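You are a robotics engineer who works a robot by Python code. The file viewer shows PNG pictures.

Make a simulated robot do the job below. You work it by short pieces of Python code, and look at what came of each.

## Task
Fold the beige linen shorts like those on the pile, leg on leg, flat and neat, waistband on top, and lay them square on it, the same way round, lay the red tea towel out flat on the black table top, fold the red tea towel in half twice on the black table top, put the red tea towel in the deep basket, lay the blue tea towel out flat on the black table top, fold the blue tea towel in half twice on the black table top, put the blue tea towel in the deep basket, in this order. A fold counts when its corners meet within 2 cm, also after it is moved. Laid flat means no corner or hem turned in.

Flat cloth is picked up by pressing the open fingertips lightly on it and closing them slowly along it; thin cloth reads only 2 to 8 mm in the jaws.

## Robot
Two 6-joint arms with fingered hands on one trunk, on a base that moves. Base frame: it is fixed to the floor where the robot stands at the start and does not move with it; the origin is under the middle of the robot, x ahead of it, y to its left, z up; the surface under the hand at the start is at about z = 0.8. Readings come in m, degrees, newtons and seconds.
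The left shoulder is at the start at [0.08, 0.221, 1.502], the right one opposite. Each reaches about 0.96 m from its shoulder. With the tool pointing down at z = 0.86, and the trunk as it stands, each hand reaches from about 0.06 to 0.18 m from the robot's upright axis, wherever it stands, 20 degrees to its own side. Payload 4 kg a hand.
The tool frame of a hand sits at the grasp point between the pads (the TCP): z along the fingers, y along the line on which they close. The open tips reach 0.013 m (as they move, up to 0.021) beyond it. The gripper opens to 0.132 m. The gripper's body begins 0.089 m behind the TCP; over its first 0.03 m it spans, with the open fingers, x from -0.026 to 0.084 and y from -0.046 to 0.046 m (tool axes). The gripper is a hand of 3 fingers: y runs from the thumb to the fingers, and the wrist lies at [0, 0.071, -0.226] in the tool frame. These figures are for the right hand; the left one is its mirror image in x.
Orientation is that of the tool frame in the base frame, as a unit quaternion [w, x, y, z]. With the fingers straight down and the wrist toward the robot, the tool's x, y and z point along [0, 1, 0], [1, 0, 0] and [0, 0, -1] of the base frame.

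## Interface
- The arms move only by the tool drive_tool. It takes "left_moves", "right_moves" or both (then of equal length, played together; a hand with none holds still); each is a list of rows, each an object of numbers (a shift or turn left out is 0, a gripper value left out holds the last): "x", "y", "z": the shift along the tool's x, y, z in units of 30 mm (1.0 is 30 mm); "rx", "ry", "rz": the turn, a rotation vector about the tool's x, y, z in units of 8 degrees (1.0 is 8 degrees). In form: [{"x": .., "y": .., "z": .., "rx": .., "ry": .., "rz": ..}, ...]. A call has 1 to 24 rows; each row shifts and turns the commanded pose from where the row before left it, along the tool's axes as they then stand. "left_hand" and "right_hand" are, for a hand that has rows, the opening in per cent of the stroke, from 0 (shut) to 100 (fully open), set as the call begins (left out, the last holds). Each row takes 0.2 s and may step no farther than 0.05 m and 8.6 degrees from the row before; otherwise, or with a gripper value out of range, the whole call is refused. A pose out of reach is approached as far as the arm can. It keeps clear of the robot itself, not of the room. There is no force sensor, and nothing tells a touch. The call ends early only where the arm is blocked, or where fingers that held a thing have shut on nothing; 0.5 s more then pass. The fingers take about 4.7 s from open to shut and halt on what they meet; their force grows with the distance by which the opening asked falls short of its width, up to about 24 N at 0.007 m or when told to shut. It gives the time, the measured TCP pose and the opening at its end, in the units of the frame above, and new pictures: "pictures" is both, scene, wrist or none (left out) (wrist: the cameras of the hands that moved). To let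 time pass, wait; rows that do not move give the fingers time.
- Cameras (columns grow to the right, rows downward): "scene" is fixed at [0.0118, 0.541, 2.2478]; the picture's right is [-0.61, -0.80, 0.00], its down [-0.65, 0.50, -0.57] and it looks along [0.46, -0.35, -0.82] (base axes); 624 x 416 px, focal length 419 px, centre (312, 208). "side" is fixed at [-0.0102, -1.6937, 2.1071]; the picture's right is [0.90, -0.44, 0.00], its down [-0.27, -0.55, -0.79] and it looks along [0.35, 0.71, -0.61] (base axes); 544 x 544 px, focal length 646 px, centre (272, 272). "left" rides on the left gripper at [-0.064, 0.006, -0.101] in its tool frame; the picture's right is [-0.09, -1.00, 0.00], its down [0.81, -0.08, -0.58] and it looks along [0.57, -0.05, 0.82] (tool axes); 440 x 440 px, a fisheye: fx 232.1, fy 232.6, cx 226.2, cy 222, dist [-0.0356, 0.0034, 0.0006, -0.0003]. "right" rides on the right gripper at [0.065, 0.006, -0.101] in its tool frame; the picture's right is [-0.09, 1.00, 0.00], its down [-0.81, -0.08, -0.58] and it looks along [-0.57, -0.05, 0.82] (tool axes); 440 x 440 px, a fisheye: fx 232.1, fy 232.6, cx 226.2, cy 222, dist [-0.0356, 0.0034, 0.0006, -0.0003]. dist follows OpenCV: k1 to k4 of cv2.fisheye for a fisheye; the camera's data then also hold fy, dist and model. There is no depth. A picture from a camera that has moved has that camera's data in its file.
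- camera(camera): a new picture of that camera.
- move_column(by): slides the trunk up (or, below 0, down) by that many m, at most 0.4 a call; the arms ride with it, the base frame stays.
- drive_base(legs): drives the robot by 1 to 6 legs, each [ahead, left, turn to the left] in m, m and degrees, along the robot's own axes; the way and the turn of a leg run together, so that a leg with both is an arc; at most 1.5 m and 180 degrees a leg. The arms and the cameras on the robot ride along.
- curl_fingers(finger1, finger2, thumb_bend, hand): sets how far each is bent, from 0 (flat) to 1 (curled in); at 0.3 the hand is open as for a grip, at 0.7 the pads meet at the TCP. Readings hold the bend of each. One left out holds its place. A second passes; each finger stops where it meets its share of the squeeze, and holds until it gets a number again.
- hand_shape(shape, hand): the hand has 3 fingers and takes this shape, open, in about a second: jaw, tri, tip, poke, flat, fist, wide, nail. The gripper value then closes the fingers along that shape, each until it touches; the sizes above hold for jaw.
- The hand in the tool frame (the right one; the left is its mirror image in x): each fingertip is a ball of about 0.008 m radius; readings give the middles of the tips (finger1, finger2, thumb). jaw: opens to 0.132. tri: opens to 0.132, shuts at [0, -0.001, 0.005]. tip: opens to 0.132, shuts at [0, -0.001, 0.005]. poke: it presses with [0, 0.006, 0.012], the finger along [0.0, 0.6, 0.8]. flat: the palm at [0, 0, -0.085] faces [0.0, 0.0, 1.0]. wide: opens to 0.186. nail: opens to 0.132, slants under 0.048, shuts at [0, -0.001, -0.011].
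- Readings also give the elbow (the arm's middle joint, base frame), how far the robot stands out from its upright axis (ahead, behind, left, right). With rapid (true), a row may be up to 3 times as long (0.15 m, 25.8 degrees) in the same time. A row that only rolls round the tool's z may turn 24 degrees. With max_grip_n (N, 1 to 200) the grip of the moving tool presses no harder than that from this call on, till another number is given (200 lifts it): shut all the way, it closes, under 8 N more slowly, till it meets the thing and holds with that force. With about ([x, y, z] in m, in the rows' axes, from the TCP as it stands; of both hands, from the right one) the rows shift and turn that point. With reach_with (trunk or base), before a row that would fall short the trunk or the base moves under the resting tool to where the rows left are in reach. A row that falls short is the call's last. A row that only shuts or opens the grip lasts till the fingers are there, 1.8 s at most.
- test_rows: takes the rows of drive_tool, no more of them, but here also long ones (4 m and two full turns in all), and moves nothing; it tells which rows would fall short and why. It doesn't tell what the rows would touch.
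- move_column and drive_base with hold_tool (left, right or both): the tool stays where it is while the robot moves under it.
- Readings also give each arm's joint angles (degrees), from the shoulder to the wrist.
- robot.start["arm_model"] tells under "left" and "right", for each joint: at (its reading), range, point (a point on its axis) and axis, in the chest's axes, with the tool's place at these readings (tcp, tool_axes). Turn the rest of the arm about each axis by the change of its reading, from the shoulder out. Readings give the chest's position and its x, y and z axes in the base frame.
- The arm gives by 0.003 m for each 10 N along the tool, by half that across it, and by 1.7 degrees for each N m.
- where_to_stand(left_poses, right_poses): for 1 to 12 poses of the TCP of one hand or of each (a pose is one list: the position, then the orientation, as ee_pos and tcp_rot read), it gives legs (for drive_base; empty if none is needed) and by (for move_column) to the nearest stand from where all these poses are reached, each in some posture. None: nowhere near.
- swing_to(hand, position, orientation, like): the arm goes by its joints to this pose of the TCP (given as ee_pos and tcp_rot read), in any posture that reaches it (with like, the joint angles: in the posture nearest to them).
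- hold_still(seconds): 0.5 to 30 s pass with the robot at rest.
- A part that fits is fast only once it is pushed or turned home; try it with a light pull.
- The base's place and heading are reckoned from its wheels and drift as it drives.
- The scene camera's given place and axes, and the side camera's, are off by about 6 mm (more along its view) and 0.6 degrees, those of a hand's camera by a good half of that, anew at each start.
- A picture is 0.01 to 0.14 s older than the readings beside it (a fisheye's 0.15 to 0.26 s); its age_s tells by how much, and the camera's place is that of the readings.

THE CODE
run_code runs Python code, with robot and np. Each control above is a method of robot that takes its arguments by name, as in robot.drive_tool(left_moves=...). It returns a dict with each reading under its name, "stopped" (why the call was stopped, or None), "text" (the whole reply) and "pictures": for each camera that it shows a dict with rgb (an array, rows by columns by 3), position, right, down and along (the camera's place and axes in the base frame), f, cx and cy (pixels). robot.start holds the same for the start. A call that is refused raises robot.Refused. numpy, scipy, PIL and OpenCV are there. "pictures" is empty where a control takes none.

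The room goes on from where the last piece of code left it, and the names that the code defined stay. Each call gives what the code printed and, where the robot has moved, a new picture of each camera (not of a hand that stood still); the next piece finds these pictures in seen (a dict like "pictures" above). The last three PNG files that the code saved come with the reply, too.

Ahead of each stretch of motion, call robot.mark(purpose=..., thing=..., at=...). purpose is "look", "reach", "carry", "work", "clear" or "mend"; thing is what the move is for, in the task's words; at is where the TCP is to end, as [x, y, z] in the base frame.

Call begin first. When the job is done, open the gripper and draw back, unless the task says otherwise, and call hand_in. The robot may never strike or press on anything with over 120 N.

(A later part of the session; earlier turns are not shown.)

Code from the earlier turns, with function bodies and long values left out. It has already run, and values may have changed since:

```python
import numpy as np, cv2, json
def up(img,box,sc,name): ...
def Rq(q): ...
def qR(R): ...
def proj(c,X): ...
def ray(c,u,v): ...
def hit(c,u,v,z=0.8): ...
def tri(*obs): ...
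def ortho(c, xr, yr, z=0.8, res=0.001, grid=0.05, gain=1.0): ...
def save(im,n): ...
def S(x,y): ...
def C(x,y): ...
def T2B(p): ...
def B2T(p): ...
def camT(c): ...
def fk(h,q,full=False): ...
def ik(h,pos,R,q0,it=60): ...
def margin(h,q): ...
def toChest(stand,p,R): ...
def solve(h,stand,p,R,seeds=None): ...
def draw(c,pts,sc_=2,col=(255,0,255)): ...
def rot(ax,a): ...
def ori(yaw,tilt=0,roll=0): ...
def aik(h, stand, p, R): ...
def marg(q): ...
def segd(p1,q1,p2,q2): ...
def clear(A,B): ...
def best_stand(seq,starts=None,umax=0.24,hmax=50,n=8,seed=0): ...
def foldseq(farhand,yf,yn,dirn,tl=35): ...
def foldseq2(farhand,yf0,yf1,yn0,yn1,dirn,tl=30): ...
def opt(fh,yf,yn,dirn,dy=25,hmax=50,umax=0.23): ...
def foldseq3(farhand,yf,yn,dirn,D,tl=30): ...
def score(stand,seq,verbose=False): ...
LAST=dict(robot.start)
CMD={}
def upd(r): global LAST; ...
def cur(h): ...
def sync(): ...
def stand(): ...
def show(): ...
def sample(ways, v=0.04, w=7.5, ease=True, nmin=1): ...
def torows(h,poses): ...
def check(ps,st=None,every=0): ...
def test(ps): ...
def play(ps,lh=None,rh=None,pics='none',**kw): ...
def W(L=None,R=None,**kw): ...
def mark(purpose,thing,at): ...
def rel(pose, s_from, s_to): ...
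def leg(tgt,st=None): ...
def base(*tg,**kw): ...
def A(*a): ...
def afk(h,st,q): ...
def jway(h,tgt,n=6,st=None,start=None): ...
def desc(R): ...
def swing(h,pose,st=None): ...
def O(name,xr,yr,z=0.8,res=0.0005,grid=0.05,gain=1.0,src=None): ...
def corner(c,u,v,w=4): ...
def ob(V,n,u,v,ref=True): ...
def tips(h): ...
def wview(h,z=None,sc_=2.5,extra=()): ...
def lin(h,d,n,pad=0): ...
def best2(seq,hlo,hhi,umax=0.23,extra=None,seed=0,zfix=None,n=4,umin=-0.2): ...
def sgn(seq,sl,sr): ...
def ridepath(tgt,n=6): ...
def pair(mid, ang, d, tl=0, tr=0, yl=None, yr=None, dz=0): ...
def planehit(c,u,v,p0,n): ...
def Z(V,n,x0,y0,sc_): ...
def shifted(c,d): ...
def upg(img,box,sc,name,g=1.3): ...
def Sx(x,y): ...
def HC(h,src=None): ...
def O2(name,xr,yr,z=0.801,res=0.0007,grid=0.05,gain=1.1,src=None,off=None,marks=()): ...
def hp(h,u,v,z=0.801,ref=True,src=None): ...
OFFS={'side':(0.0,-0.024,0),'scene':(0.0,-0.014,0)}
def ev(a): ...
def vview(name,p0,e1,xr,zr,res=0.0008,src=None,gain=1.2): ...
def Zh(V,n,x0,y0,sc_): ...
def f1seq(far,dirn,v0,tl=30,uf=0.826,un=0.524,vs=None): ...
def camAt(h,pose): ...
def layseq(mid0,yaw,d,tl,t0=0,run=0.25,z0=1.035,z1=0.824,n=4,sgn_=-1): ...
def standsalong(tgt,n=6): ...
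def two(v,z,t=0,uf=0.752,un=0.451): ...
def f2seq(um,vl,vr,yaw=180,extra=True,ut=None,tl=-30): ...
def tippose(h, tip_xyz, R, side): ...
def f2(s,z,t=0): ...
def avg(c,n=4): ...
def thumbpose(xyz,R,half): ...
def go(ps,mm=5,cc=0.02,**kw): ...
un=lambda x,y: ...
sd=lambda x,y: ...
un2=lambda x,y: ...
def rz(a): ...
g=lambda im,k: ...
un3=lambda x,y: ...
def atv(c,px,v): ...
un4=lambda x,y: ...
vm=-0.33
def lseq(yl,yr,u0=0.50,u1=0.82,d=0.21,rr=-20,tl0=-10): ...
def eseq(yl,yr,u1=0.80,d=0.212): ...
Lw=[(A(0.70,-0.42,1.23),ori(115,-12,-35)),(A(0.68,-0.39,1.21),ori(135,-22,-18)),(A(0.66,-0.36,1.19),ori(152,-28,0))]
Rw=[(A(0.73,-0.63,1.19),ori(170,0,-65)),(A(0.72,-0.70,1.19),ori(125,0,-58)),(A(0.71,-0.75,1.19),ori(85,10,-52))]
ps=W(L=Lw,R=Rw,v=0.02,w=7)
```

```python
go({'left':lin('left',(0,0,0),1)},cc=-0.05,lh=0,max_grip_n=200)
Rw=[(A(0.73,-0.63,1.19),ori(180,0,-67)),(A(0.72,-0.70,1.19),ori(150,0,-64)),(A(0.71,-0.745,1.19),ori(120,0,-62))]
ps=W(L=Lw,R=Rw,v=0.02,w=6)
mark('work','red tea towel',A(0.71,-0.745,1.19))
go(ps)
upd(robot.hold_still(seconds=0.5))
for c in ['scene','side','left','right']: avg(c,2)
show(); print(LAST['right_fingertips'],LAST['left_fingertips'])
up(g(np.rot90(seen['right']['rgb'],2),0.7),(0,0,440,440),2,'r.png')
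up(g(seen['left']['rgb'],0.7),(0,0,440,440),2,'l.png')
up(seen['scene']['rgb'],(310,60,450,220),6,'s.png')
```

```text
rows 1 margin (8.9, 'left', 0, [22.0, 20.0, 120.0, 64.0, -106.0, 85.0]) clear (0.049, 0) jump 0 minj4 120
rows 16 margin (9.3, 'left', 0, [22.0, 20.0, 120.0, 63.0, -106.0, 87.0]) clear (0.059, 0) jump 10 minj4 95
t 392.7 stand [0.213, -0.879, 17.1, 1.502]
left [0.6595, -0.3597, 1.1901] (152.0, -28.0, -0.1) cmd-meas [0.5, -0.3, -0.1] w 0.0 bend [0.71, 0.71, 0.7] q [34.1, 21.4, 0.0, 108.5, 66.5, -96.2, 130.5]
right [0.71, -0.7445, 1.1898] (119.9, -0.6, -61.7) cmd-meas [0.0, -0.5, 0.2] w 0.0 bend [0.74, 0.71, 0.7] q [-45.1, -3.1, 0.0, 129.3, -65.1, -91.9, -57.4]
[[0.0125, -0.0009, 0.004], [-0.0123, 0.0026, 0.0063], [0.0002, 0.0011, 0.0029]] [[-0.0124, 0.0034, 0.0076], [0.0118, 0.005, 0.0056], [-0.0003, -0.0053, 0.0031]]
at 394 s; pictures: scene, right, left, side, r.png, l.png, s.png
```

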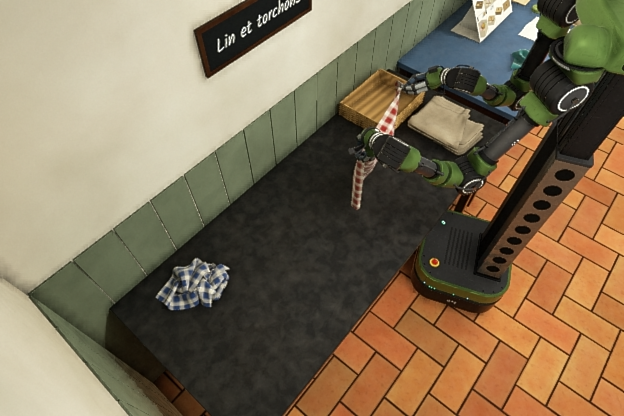

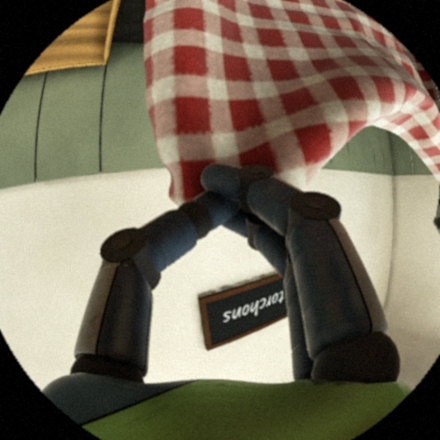

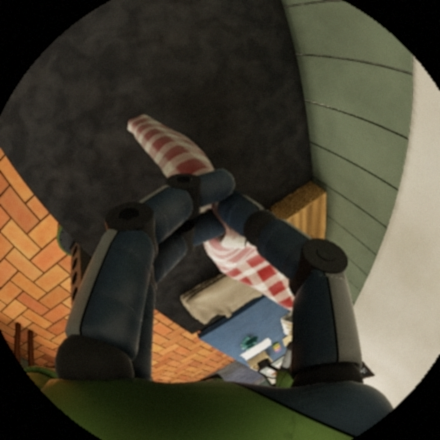

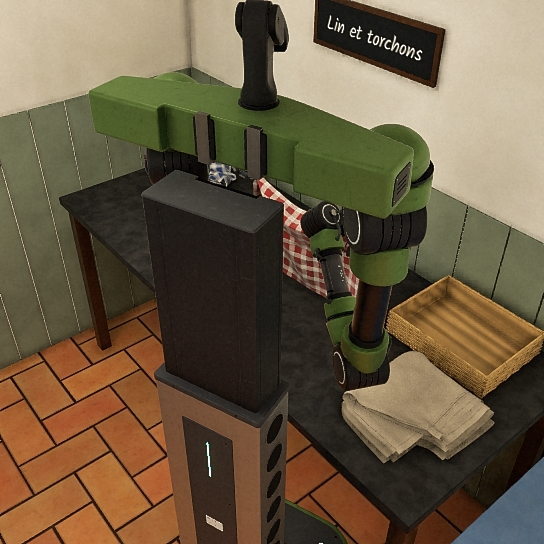

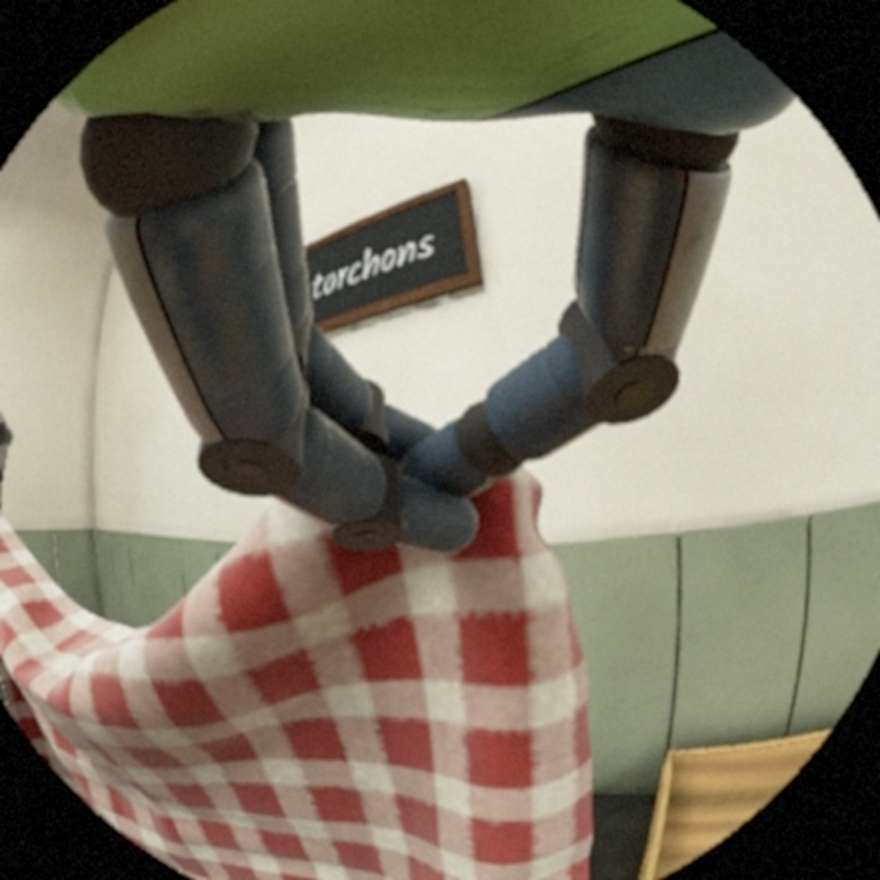

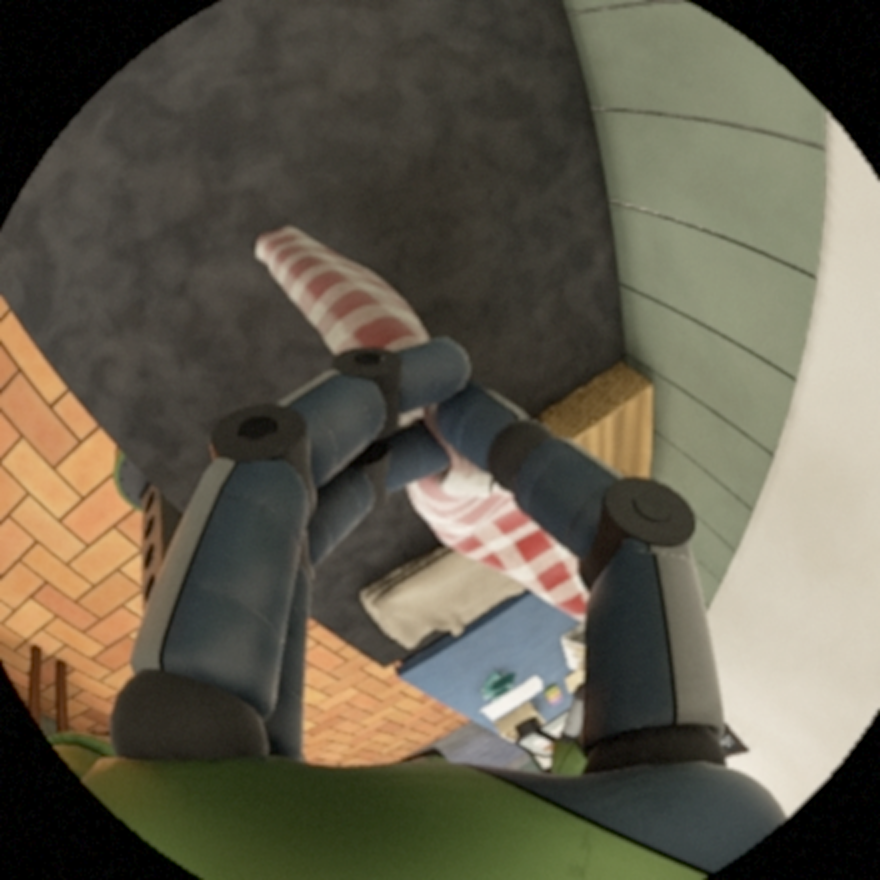

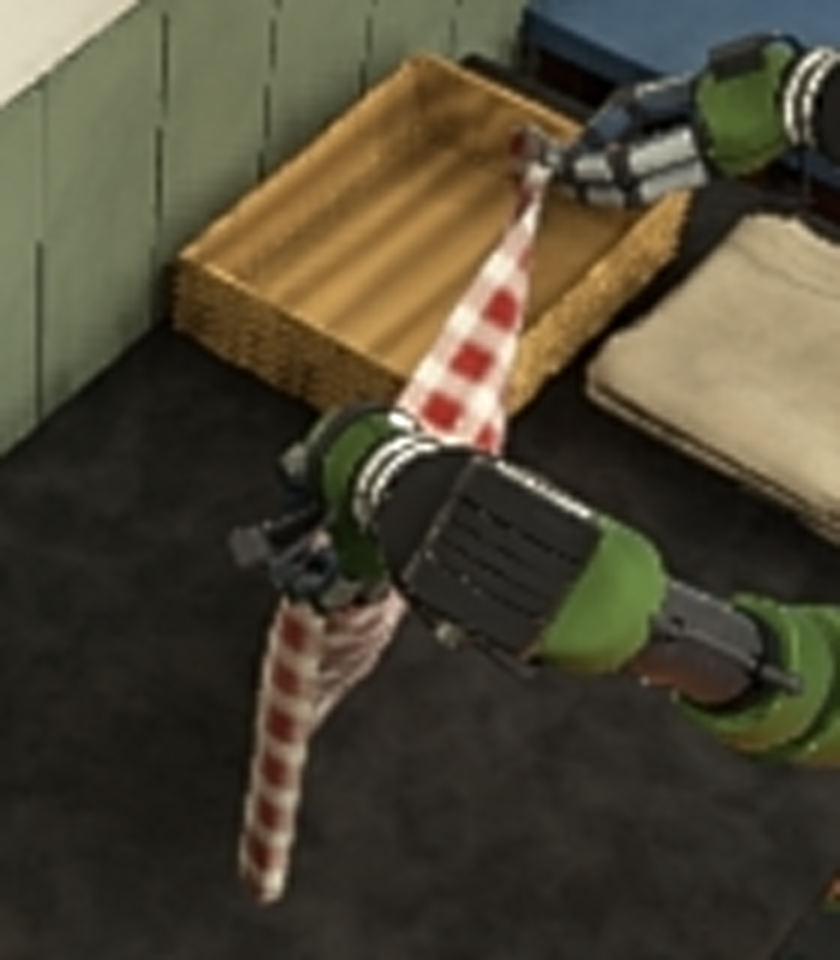

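```python
sA=(-0.125,-0.335,10,1.502); sB=(0.235,-0.30,10,1.502)
for st_,u,z,Lo,Ro in [(sA,0.33,0.97,ori(150,-5),ori(75,5,-25)),(sA,0.33,0.97,ori(150,0),ori(60,15,-15)),(sA,0.33,0.93,ori(150,0),ori(60,10,-10)),(sB,0.79,0.822,ori(150,0),ori(50,5,0)),(sB,0.79,0.822,ori(160,0),ori(40,0,0))]:
    print(score(st_,[((A(u,vm+0.21,z),Lo),(A(u,vm-0.21,z),Ro))],True))
```

```text
{'left': [-5.0, -7.0, 113.0, 25.0, -70.0, 144.0], 'right': [-6.0, -17.0, 121.0, -42.0, -101.0, -59.0]} clr 0.253
13.5991782537847
{'left': [-7.0, -4.0, 112.0, 21.0, -74.0, 147.0], 'right': [3.0, -13.0, 121.0, -29.0, -111.0, -56.0]} clr 0.283
3.510019671445903
{'left': [-7.0, -5.0, 106.0, 22.0, -68.0, 145.0], 'right': [2.0, -10.0, 111.0, -31.0, -112.0, -57.0]} clr 0.274
3.094512689101606
{'left': [-12.0, 13.0, 67.0, 25.0, -46.0, 140.0], 'right': [10.0, 15.0, 64.0, -26.0, -102.0, -50.0]} clr 0.282
12.926487635518143
{'left': [-14.0, 12.0, 68.0, 16.0, -42.0, 156.0], 'right': [9.0, 20.0, 56.0, -25.0, -107.0, -40.0]} clr 0.277
7.552314916767827
at 394 s; pictures: none, as the robot has not moved
```

```python
ridepath((-0.125,-0.335,10),4)
mark('carry','red tea towel',A(0.33,-0.54,0.97))
r=base((-0.125,-0.335,10)); print(r.get('stopped')); show()
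ps=W(L=[(A(0.315,-0.02,1.10),ori(150,-18)),(A(0.325,vm+0.21,0.97),ori(150,-5))],R=[(A(0.315,-0.43,1.10),ori(100,0,-48)),(A(0.325,vm-0.21,0.97),ori(75,5,-25))],v=0.025,w=5)
check(ps,every=3)
for c in ['scene','side']: avg(c,2)
```

```text
[0.21, -0.88, 17.1, 1.5] [[0.66, -0.36, 1.19], [0.71, -0.745, 1.19]]
[0.12, -0.75, 15.32, 1.5] [[0.585, -0.242, 1.19], [0.623, -0.628, 1.19]]
[0.04, -0.61, 13.55, 1.5] [[0.514, -0.122, 1.19], [0.54, -0.509, 1.19]]
[-0.05, -0.47, 11.78, 1.5] [[0.447, 0.0, 1.19], [0.461, -0.388, 1.19]]
[-0.13, -0.34, 10.0, 1.5] [[0.383, 0.125, 1.19], [0.385, -0.264, 1.19]]
legs [[-0.201, 0.6083, -7.1]] -> [-0.137, -0.322, 10.5, 1.502]
None
t 398.3 stand [-0.137, -0.322, 10.5, 1.502]
left [0.3717, 0.1362, 1.1902] (145.0, -28.0, -0.0) cmd-meas [0.0, 0.0, 0.0] w 0.0 bend [0.71, 0.71, 0.7] q [34.0, 21.4, 0.0, 108.5, 66.4, -96.1, 130.5]
right [0.3752, -0.251, 1.1899] (113.0, -0.5, -61.8) cmd-meas [0.0, 0.0, 0.0] w 0.0 bend [0.73, 0.73, 0.79] q [-45.1, -3.1, 0.0, 129.3, -65.1, -91.9, -57.4]
0 {'left': [33.0, 20.0, 110.0, 65.0, -96.0, 131.0], 'right': [-45.0, -5.0, 130.0, -65.0, -92.0, -57.0]} 0.18
3 {'left': [29.0, 11.0, 120.0, 59.0, -94.0, 134.0], 'right': [-42.0, -13.0, 136.0, -63.0, -95.0, -57.0]} 0.198
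6 {'left': [22.0, 2.0, 126.0, 51.0, -90.0, 136.0], 'right': [-37.0, -21.0, 140.0, -61.0, -96.0, -55.0]} 0.222
9 {'left': [11.0, -4.0, 127.0, 41.0, -83.0, 138.0], 'right': [-27.0, -25.0, 138.0, -55.0, -94.0, -56.0]} 0.262
12 {'left': [1.0, -6.0, 122.0, 32.0, -76.0, 142.0], 'right': [-14.0, -23.0, 133.0, -47.0, -96.0, -59.0]} 0.272
15 {'left': [-7.0, -6.0, 113.0, 25.0, -69.0, 146.0], 'right': [-3.0, -18.0, 123.0, -43.0, -99.0, -61.0]} 0.255
16 {'left': [-8.0, -5.0, 112.0, 24.0, -69.0, 146.0], 'right': [-2.0, -17.0, 121.0, -42.0, -99.0, -61.0]} 0.253
rows 17 margin (7.3, 'right', 7, [-35.0, -24.0, 140.0, -59.0, -95.0, -55.0]) clear (0.18, 0) jump 5 minj4 110
at 399 s; pictures: scene, right, left, side
```

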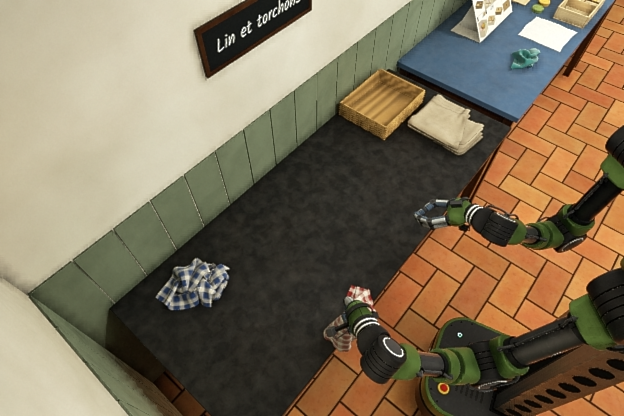

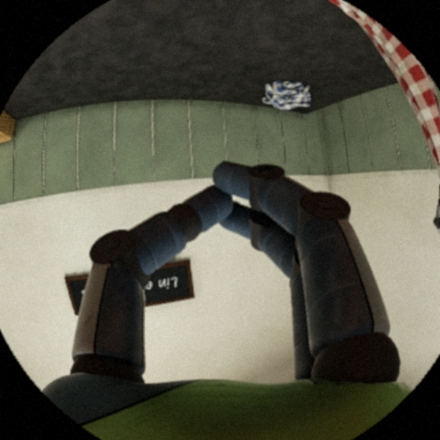

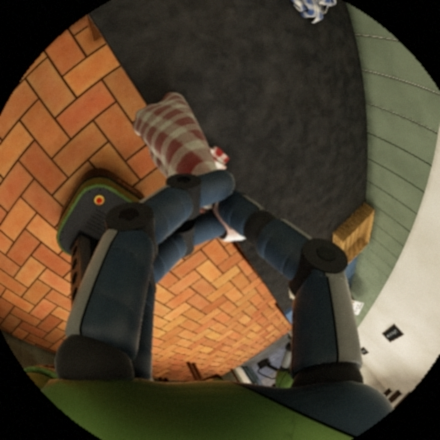

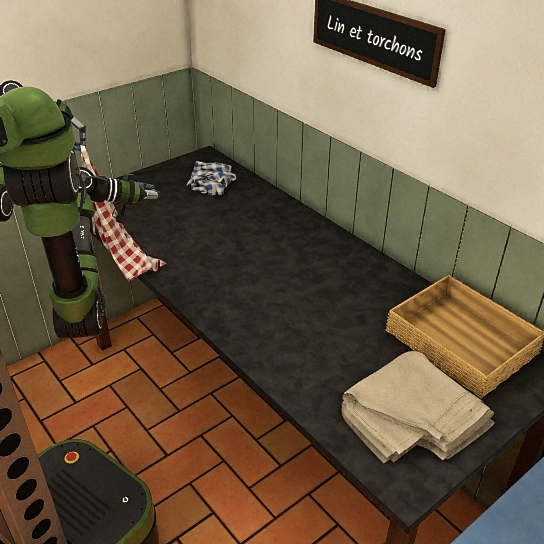

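```python
for c in ['scene','side','left','right']: avg(c,6)
up(seen['side']['rgb'],(70,120,190,300),6,'sd.png')
up(seen['scene']['rgb'],(305,270,395,370),9,'s.png')
up(g(seen['left']['rgb'],0.8),(120,70,260,260),5,'l.png')
print(LAST['right_fingertips'],LAST['left_fingertips'])
```

```text
[[0.0123, 0.0013, 0.0049], [-0.0122, 0.0019, 0.0026], [-0.0001, -0.0005, -0.0006]] [[-0.0124, 0.0034, 0.0076], [0.0118, 0.005, 0.0056], [-0.0003, -0.0053, 0.0031]]
at 403 s; pictures: sd.png, s.png, l.png
```

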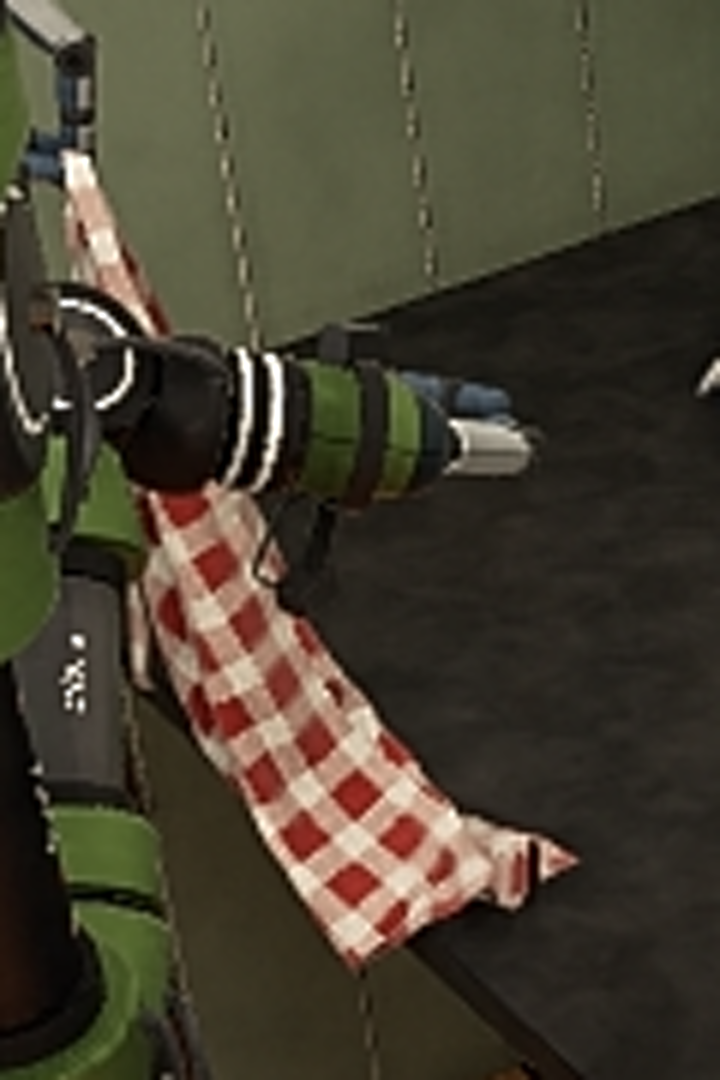

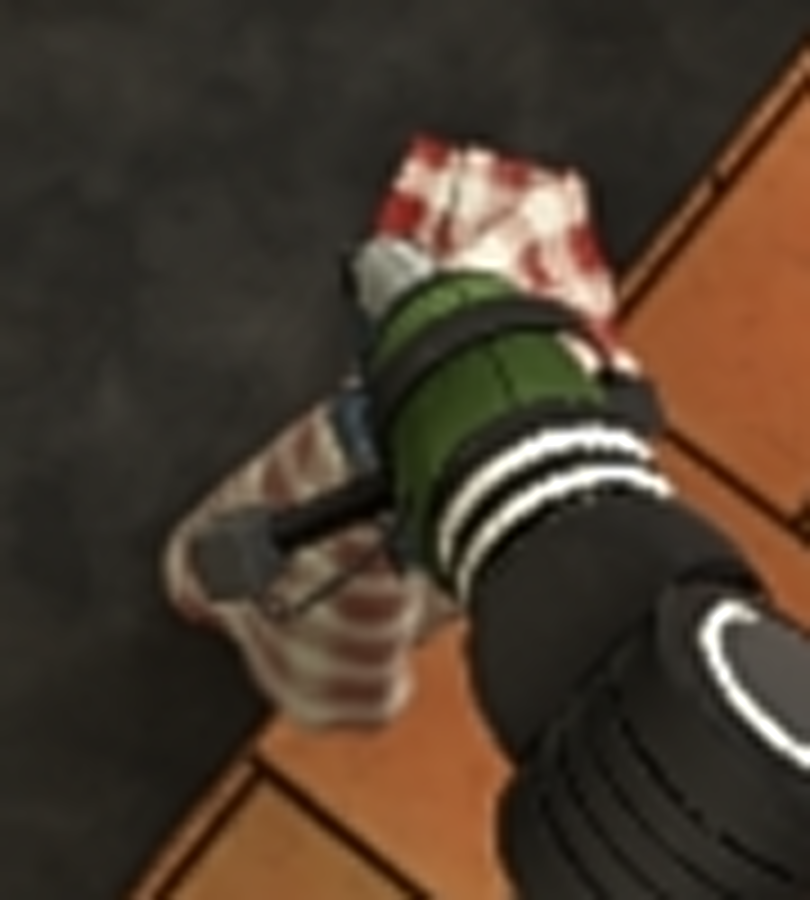

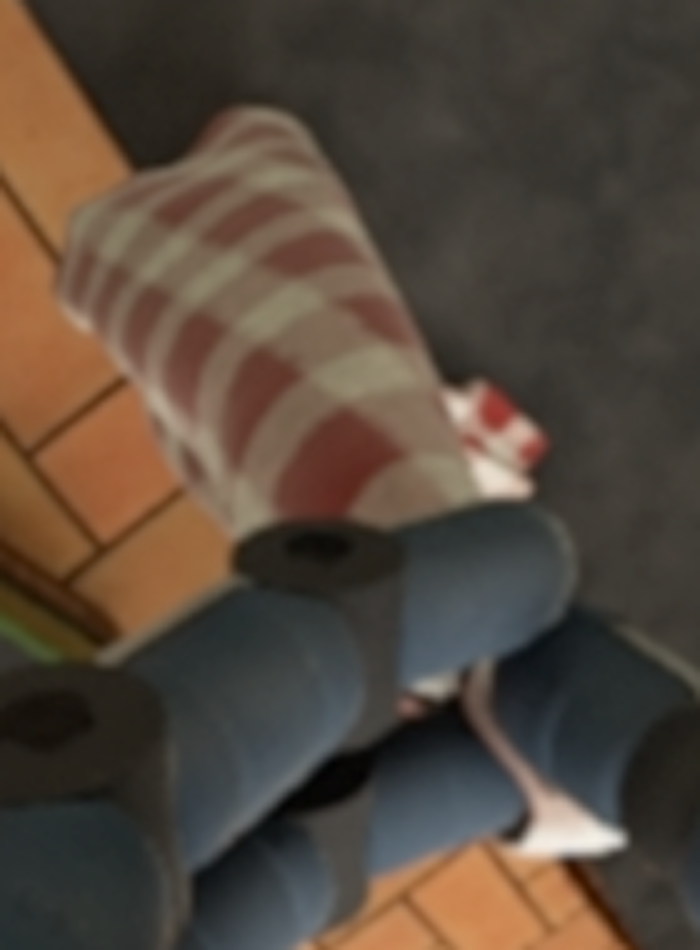

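```python
cl=HC('left'); cr=HC('right')
cs0=camT(seen['side']); cc0=camT(seen['scene'])
for nm,p in [('a',(229,158)),('b',(216,147))]: print(nm,hit(cl,*p,0.803).round(3))
print('side',hit(cs0,165.8,263.7,0.803).round(3),hit(cs0,156,271,0.803).round(3),'scene',hit(cc0,351.7,285.6,0.803).round(3),hit(cc0,347.3,295.5,0.803).round(3),hit(cc0,369.4,289.4,0.803).round(3))
# table edge by the left camera
for p in [(125,70),(146,103),(236,245),(262,283)]: print('edge',hit(cl,*p,0.8).round(3))
print(proj(cs0,cur('left')[0]),proj(cs0,cur('right')[0]),proj(cc0,cur('right')[0]))
save(np.hstack([O2('scene',(0.30,0.62),(-0.14,0.22),res=0.0006),O2('side',(0.30,0.62),(-0.14,0.22),res=0.0006)]),'o.png')
```

```text
a [ 0.486 -0.1    0.803]
b [ 0.472 -0.052  0.803]
side [ 0.436 -0.07   0.803] [ 0.389 -0.085  0.803] scene [ 0.439 -0.071  0.803] [ 0.427 -0.029  0.803] [ 0.379 -0.101  0.803]
edge [0.408 0.219 0.8  ]
edge [0.402 0.134 0.8  ]
edge [ 0.361 -0.387  0.8  ]
edge [ 0.341 -0.723  0.8  ]
[101.60039378 142.33909546] [167.42517745 190.85707244] [412.77892281 204.27402624]
at 403 s; pictures: o.png
```

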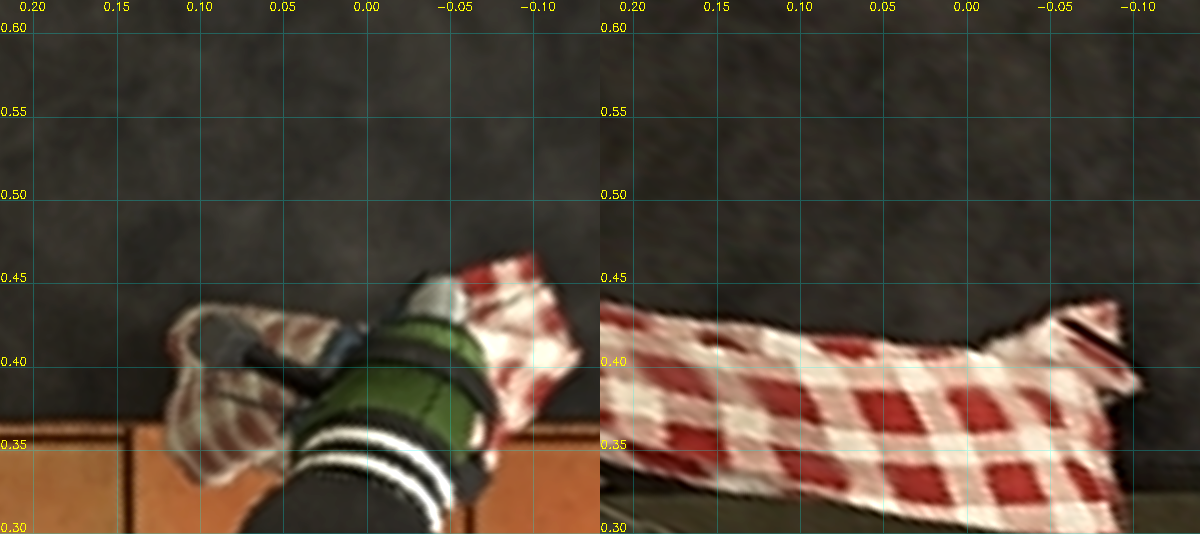

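```python
OFFS['scene']=A(0.046,-0.026,0); OFFS['side']=A(0.048,-0.028,0)
ps=W(L=[(A(0.42,0.06,1.31),ori(152,-45)),(A(0.47,0.0,1.42),ori(158,-58))],R=[(A(0.37,-0.20,0.99),ori(150,0,-62))],v=0.022,w=5)
check(ps,every=3)
mark('mend','red tea towel',A(0.37,-0.20,0.99))
go(ps,rh=25)
upd(robot.hold_still(seconds=1.0))
for c in ['scene','side','left','right']: avg(c,2)
show()
up(seen['side']['rgb'],(90,60,220,310),4,'sd.png')
up(g(np.rot90(seen['right']['rgb'],2),0.8),(0,0,440,440),2,'r.png')
```

```text
Traceback (most recent call last):
  File "code219", line 2, in <module>
    ps=W(L=[(A(0.42,0.06,1.31),ori(152,-45)),(A(0.47,0.0,1.42),ori(158,-58))],R=[(A(0.37,-0.20,0.99),ori(150,0,-62))],v=0.022,w=5)
  File "code12", line 84, in W
    return sample(d,**kw)
  File "code12", line 33, in sample
    fp=PchipInterpolator(np.arange(K+1),ps,axis=0); fr=Slerp(np.arange(K+1),Rot.from_matrix(np.array([a[1] for a in wl])))
ValueError: The length of `y` along `axis`=0 doesn't match the length of `x`
at 403 s; pictures: none, as the robot has not moved
```

```python
ps=W(L=[(A(0.42,0.06,1.31),ori(152,-45)),(A(0.47,0.0,1.42),ori(158,-58))],R=[(A(0.372,-0.23,1.09),ori(130,0,-62)),(A(0.37,-0.20,0.99),ori(150,0,-62))],v=0.022,w=5)
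check(ps,every=3)
mark('mend','red tea towel',A(0.37,-0.20,0.99))
go(ps,rh=25)
upd(robot.hold_still(seconds=1.0))
for c in ['scene','side','left','right']: avg(c,2)
show()
up(seen['side']['rgb'],(90,60,220,310),4,'sd.png')
up(g(np.rot90(seen['right']['rgb'],2),0.8),(0,0,440,440),2,'r.png')
```

```text
0 {'left': [33.0, 21.0, 109.0, 66.0, -95.0, 131.0], 'right': [-45.0, -4.0, 129.0, -64.0, -90.0, -56.0]} 0.18
3 {'left': [31.0, 21.0, 115.0, 68.0, -89.0, 138.0], 'right': [-42.0, -9.0, 126.0, -59.0, -79.0, -53.0]} 0.194
6 {'left': [27.0, 22.0, 120.0, 67.0, -81.0, 145.0], 'right': [-39.0, -13.0, 122.0, -56.0, -67.0, -52.0]} 0.207
9 {'left': [23.0, 24.0, 123.0, 63.0, -74.0, 151.0], 'right': [-35.0, -15.0, 116.0, -52.0, -52.0, -53.0]} 0.223
12 {'left': [18.0, 26.0, 125.0, 57.0, -68.0, 156.0], 'right': [-31.0, -15.0, 108.0, -47.0, -37.0, -57.0]} 0.237
14 {'left': [16.0, 28.0, 126.0, 54.0, -66.0, 158.0], 'right': [-29.0, -14.0, 104.0, -45.0, -31.0, -60.0]} 0.243
rows 15 margin (13.5, 'left', 14, [16.0, 28.0, 126.0, 54.0, -66.0, 158.0]) clear (0.18, 0) jump 5 minj4 104
rows 15 margin (13.5, 'left', 14, [16.0, 28.0, 126.0, 54.0, -66.0, 158.0]) clear (0.18, 0) jump 5 minj4 104
t 407.6 stand [-0.137, -0.322, 10.5, 1.502]
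left [0.4701, -0.0007, 1.4202] (158.2, -58.2, -0.1) cmd-meas [-0.1, 0.7, -0.2] w 0.0 bend [0.71, 0.71, 0.7] q [15.9, 27.9, 0.0, 126.3, 54.2, -65.4, 159.0]
right [0.3702, -0.2005, 0.9905] (150.0, -0.6, -61.9) cmd-meas [-0.2, 0.5, -0.5] w 0.0333 bend [0.6, 0.6, 0.6] q [-29.5, -13.6, 0.0, 104.6, -45.2, -31.9, -59.6]
at 408 s; pictures: scene, right, left, side, sd.png, r.png
```

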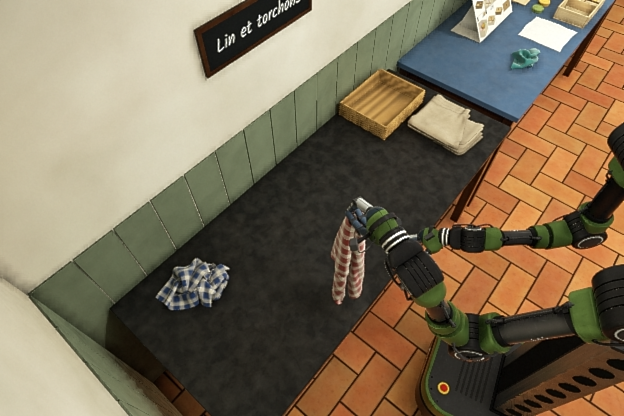

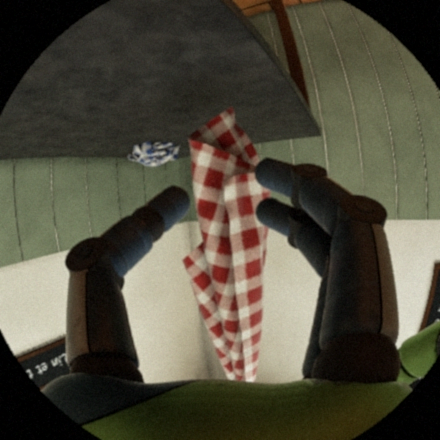

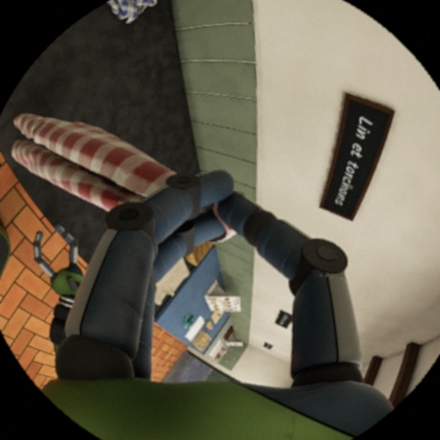

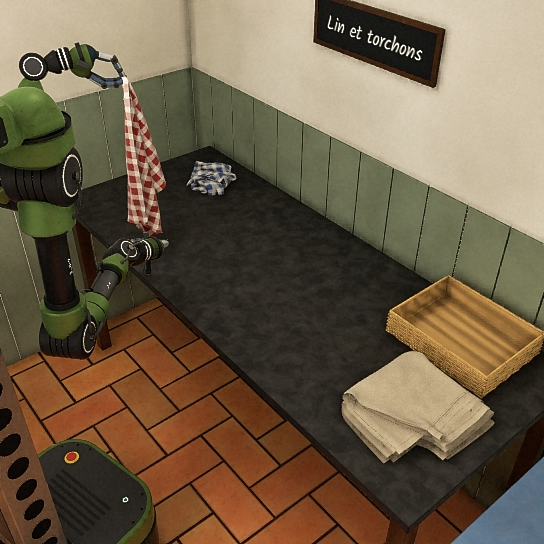

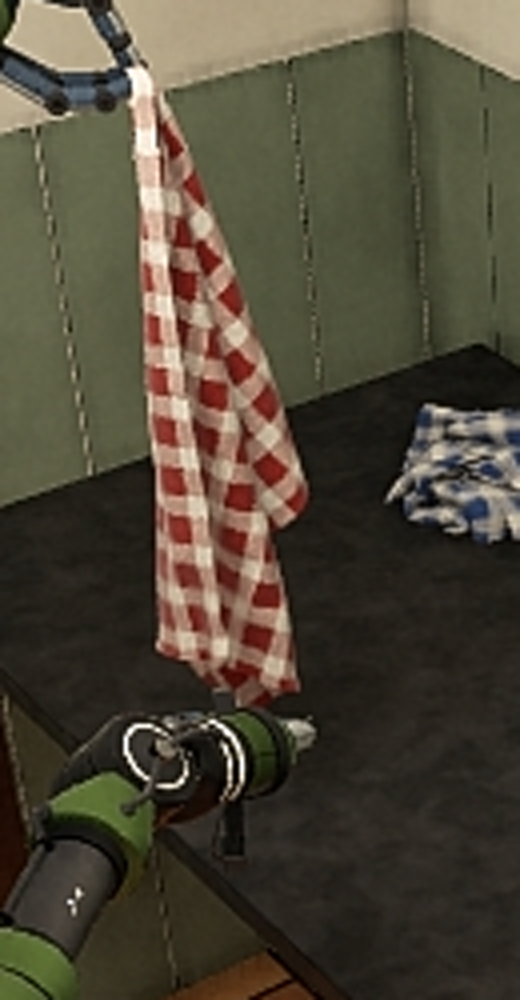

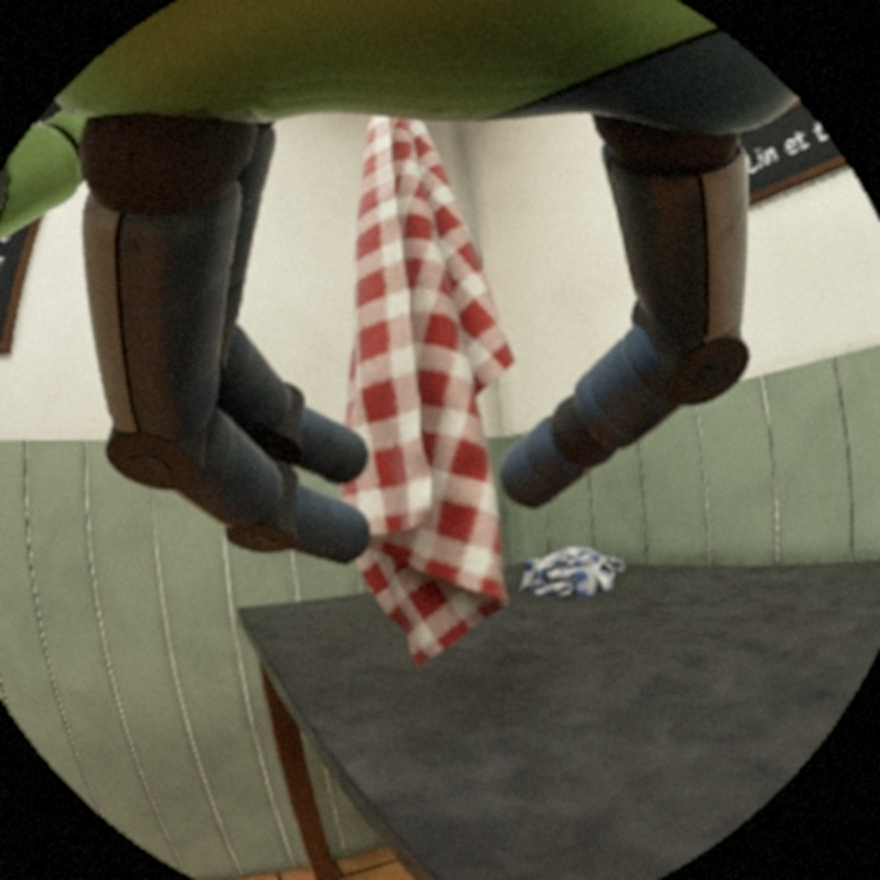

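```python
for c in ['side','right','scene']: avg(c,8)
up(seen['side']['rgb'],(120,190,180,245),14,'sd.png')
up(g(np.rot90(seen['right']['rgb'],2),0.8),(160,190,270,340),7,'r.png')
up(seen['scene']['rgb'],(320,230,380,315),10,'s.png')
cs0=camT(seen['side']); print(proj(shifted(cs0,OFFS['side']),cur('left')[0]),proj(shifted(cs0,OFFS['side']),cur('right')[0]))
```

```text
[122.33939834  77.30911139] [145.04161323 243.7913894 ]
at 412 s; pictures: sd.png, r.png, s.png
```

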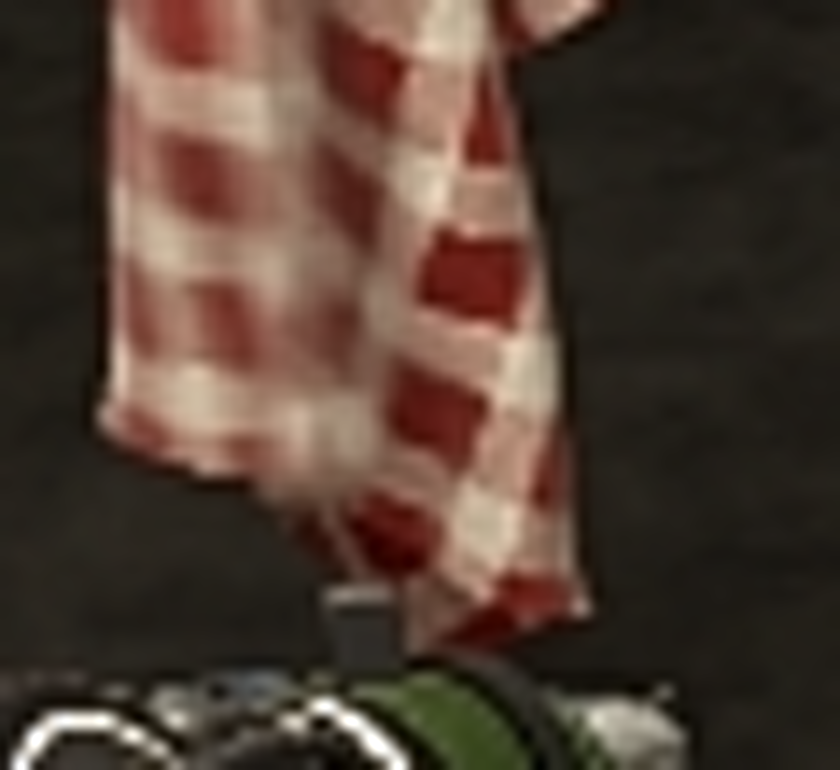

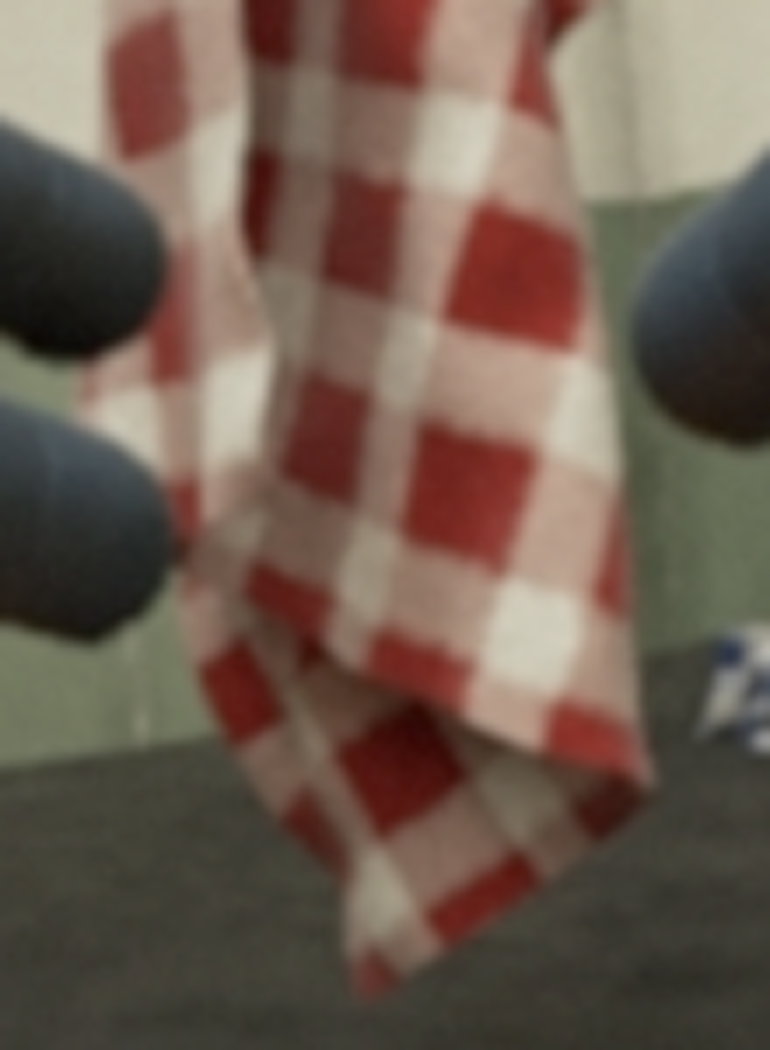

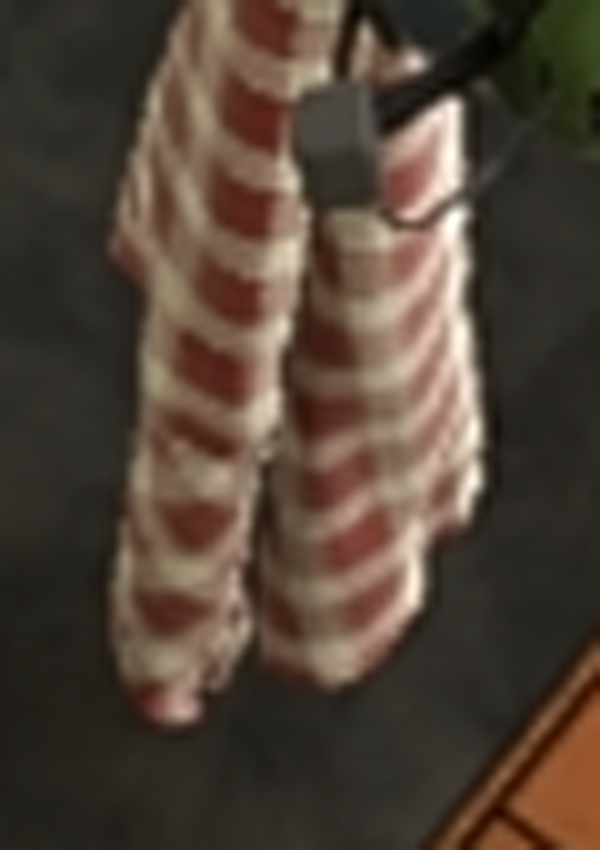

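```python
for c in ['side','right']: avg(c,3)
up(seen['side']['rgb'],(120,190,180,245),14,'sd.png')
up(g(np.rot90(seen['right']['rgb'],2),0.8),(160,190,270,340),7,'r.png')
cs=shifted(camT(seen['side']),OFFS['side']); cr=HC('right'); cc=shifted(camT(seen['scene']),OFFS['scene']); cl=HC('left')
u7=lambda x,y:(439-(160+x/7),439-(190+y/7)); s14=lambda x,y:(120+x/14,190+y/14)
for nm,a,b in [('right tip',(650,785),(585,610)),('white',(530,635),(485,530)),('FB',(255,480),(330,470)),('white2',(110,420),(200,410)),('white edge',(235,400),(300,420))]:
    print(nm,*[np.round(x,3) for x in tri((cr,*u7(*a)),(cs,*s14(*b)))])
print('FB by scene',tri((cr,*u7(255,480)),(cc,320+47.0,230+52.0)))
```

```text
right tip [ 0.492 -0.085  0.913] [0.003 0.003]
white [ 0.471 -0.081  0.943] [0.002 0.002]
FB [ 0.431 -0.074  0.973] [0.004 0.004]
white2 [ 0.414 -0.051  0.985] [0.002 0.002]
white edge [ 0.429 -0.071  0.986] [0.002 0.002]
FB by scene (array([ 0.4219609 , -0.07319235,  0.97191769]), [0.0048, 0.0048])
at 412 s; pictures: sd.png, r.png
```

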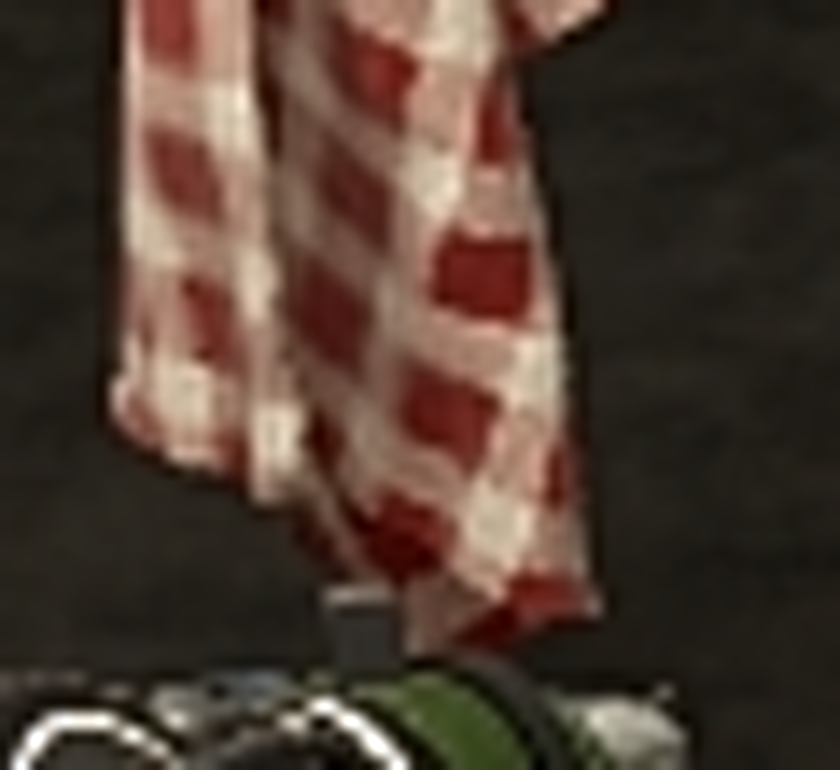

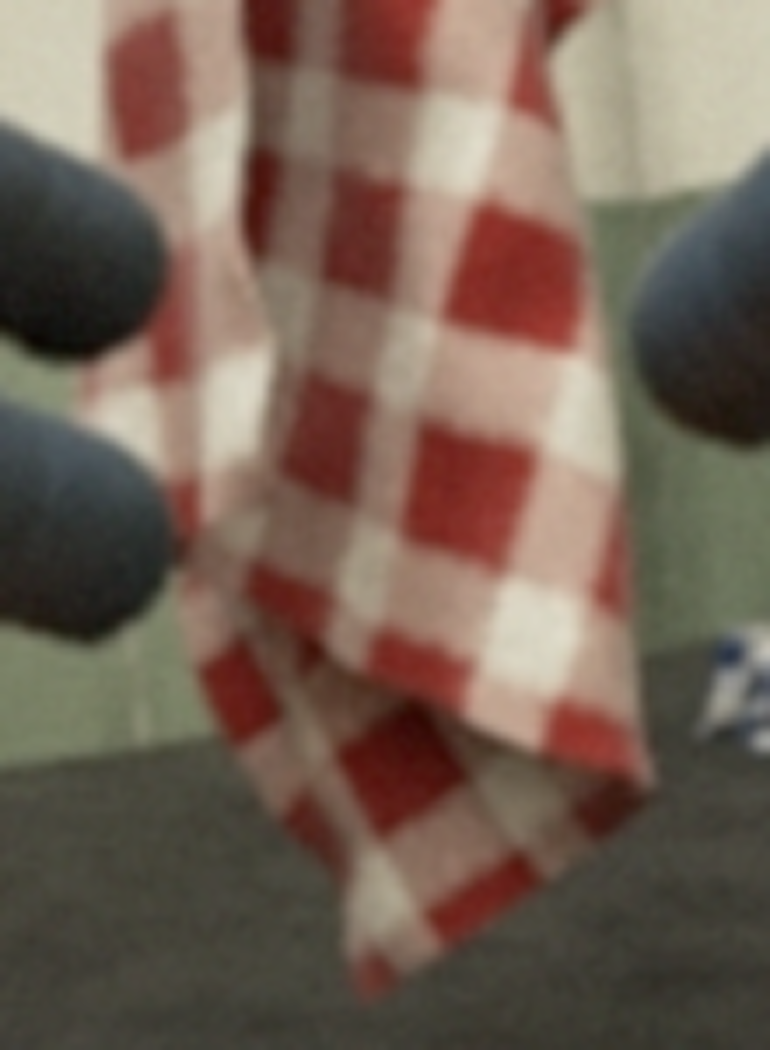

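```python
F={}
for nm,a,b in [('FB',(250,480),(280,500)),('white2',(110,420),(185,395)),('white edge',(235,400),(275,435)),('white edge up',(220,175),(255,280)),('red up',(145,85),(185,175)),('2nd white',(400,360),(385,300)),('2nd red',(325,435),(325,445))]:
    X,r=tri((cr,*u7(*a)),(cs,*s14(*b))); F[nm]=X; print(nm,X.round(3),r)
cr5=cr
st=stand()
for p in [(0.435,-0.12,1.01),(0.42,-0.06,0.995)]:
  for yaw,t,r in [(180,0,-65),(190,0,-65),(200,0,-65),(190,0,-55),(200,0,-55)]:
    q,pt=aik('right',st,A(*p),ori(yaw,t,r)); ql,ptl=aik('left',st,*CMD['left']); print('R',p,yaw,t,r,q.round(0),round(marg(q)),'wrist',pt[2].round(2),'clr',round(clear(ptl,pt),3))
for y in (145,135): print(aik('left',st,CMD['left'][0],ori(y,-58))[0].round(0))
```

```text
FB [ 0.42  -0.082  0.974] [0.0014, 0.0014]
white2 [ 0.416 -0.044  0.985] [0.0005, 0.0005]
white edge [ 0.423 -0.075  0.986] [0.0004, 0.0004]
white edge up [ 0.427 -0.068  1.023] [0.0003, 0.0003]
red up [ 0.424 -0.048  1.042] [0.0006, 0.0006]
2nd white [ 0.469 -0.051  0.992] [0.0024, 0.0024]
2nd red [ 0.436 -0.078  0.98 ] [0.002, 0.002]
R (0.435, -0.12, 1.01) 180 0 -65 [ -17.    7.   84.   43.  -28. -153.] 19 wrist [ 0.36 -0.33  1.11] clr 0.295
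R (0.435, -0.12, 1.01) 190 0 -65 [ -14.   12.   78.   58.  -37. -171.] 1 wrist [ 0.4  -0.33  1.11] clr 0.301
R (0.435, -0.12, 1.01) 200 0 -65 [-12.  17.  70.  66. -47. 178.] -6 wrist [ 0.44 -0.34  1.11] clr 0.3
R (0.435, -0.12, 1.01) 190 0 -55 [ -16.   12.   83.   39.  -41. -159.] 13 wrist [ 0.4  -0.31  1.14] clr 0.295
R (0.435, -0.12, 1.01) 200 0 -55 [ -14.   17.   76.   50.  -49. -173.] -1 wrist [ 0.43 -0.32  1.14] clr 0.3
R (0.42, -0.06, 0.995) 180 0 -65 [ -25.   10.   77.   35.  -20. -144.] 28 wrist [ 0.35 -0.27  1.09] clr 0.249
R (0.42, -0.06, 0.995) 190 0 -65 [ -21.   15.   71.   57.  -29. -169.] 3 wrist [ 0.39 -0.27  1.09] clr 0.269
R (0.42, -0.06, 0.995) 200 0 -65 [-19.  20.  63.  68. -39. 177.] -5 wrist [ 0.42 -0.28  1.09] clr 0.282
R (0.42, -0.06, 0.995) 190 0 -55 [ -24.   15.   76.   34.  -34. -153.] 19 wrist [ 0.38 -0.25  1.12] clr 0.251
R (0.42, -0.06, 0.995) 200 0 -55 [ -21.   20.   69.   49.  -41. -171.] 1 wrist [ 0.42 -0.26  1.12] clr 0.266
[ 20.  32. 117.  72. -71. 150.]
[ 21.  35. 110.  84. -76. 145.]
at 412 s; pictures: none, as the robot has not moved
```

```python
Rg=ori(183,0,-58); tgt=A(0.421,-0.058,0.993)-Rg[:,2]*0.005
ps=W(R=[(tgt-Rg[:,2]*0.10+A(-0.005,0,-0.015),ori(178,0,-59)),(tgt-Rg[:,2]*0.05,Rg)],v=0.02,w=5)
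mark('reach','red tea towel',tgt)
go(ps,rh=20)
avg('right',4); avg('side',3); show(); cr6=HC('right')
im=g(np.rot90(seen['right']['rgb'],2),0.8); up(im,(150,180,290,350),6,'r.png')
for k in ('FB','white edge','white2','white edge up'):
    p=proj(cr6,F[k]); print(k,round((439-p[0]-150)*6),round((439-p[1]-180)*6))
```

```text
rows 10 margin (28.2, 'right', 9, [-20.0, 9.0, 88.0, 29.0, -35.0, -144.0]) clear (0.246, 0) jump 16 minj4 88
t 415.1 stand [-0.137, -0.322, 10.5, 1.502]
left [0.4696, -0.0004, 1.4202] (158.1, -58.2, -0.0) cmd-meas [0.4, 0.4, -0.2] w 0.0 bend [0.71, 0.71, 0.7] q [15.9, 27.8, 0.0, 126.5, 54.2, -65.4, 159.0]
right [0.4234, -0.1047, 1.0222] (-177.2, 0.3, -58.1) cmd-meas [0.1, 0.1, -0.1] w 0.0266 bend [0.62, 0.62, 0.62] q [-20.3, 8.8, 0.0, 88.4, 28.7, -35.5, -143.2]
FB 394 784
white edge 417 657
white2 358 617
white edge up 423 322
at 415 s; pictures: scene, right, side, r.png
```

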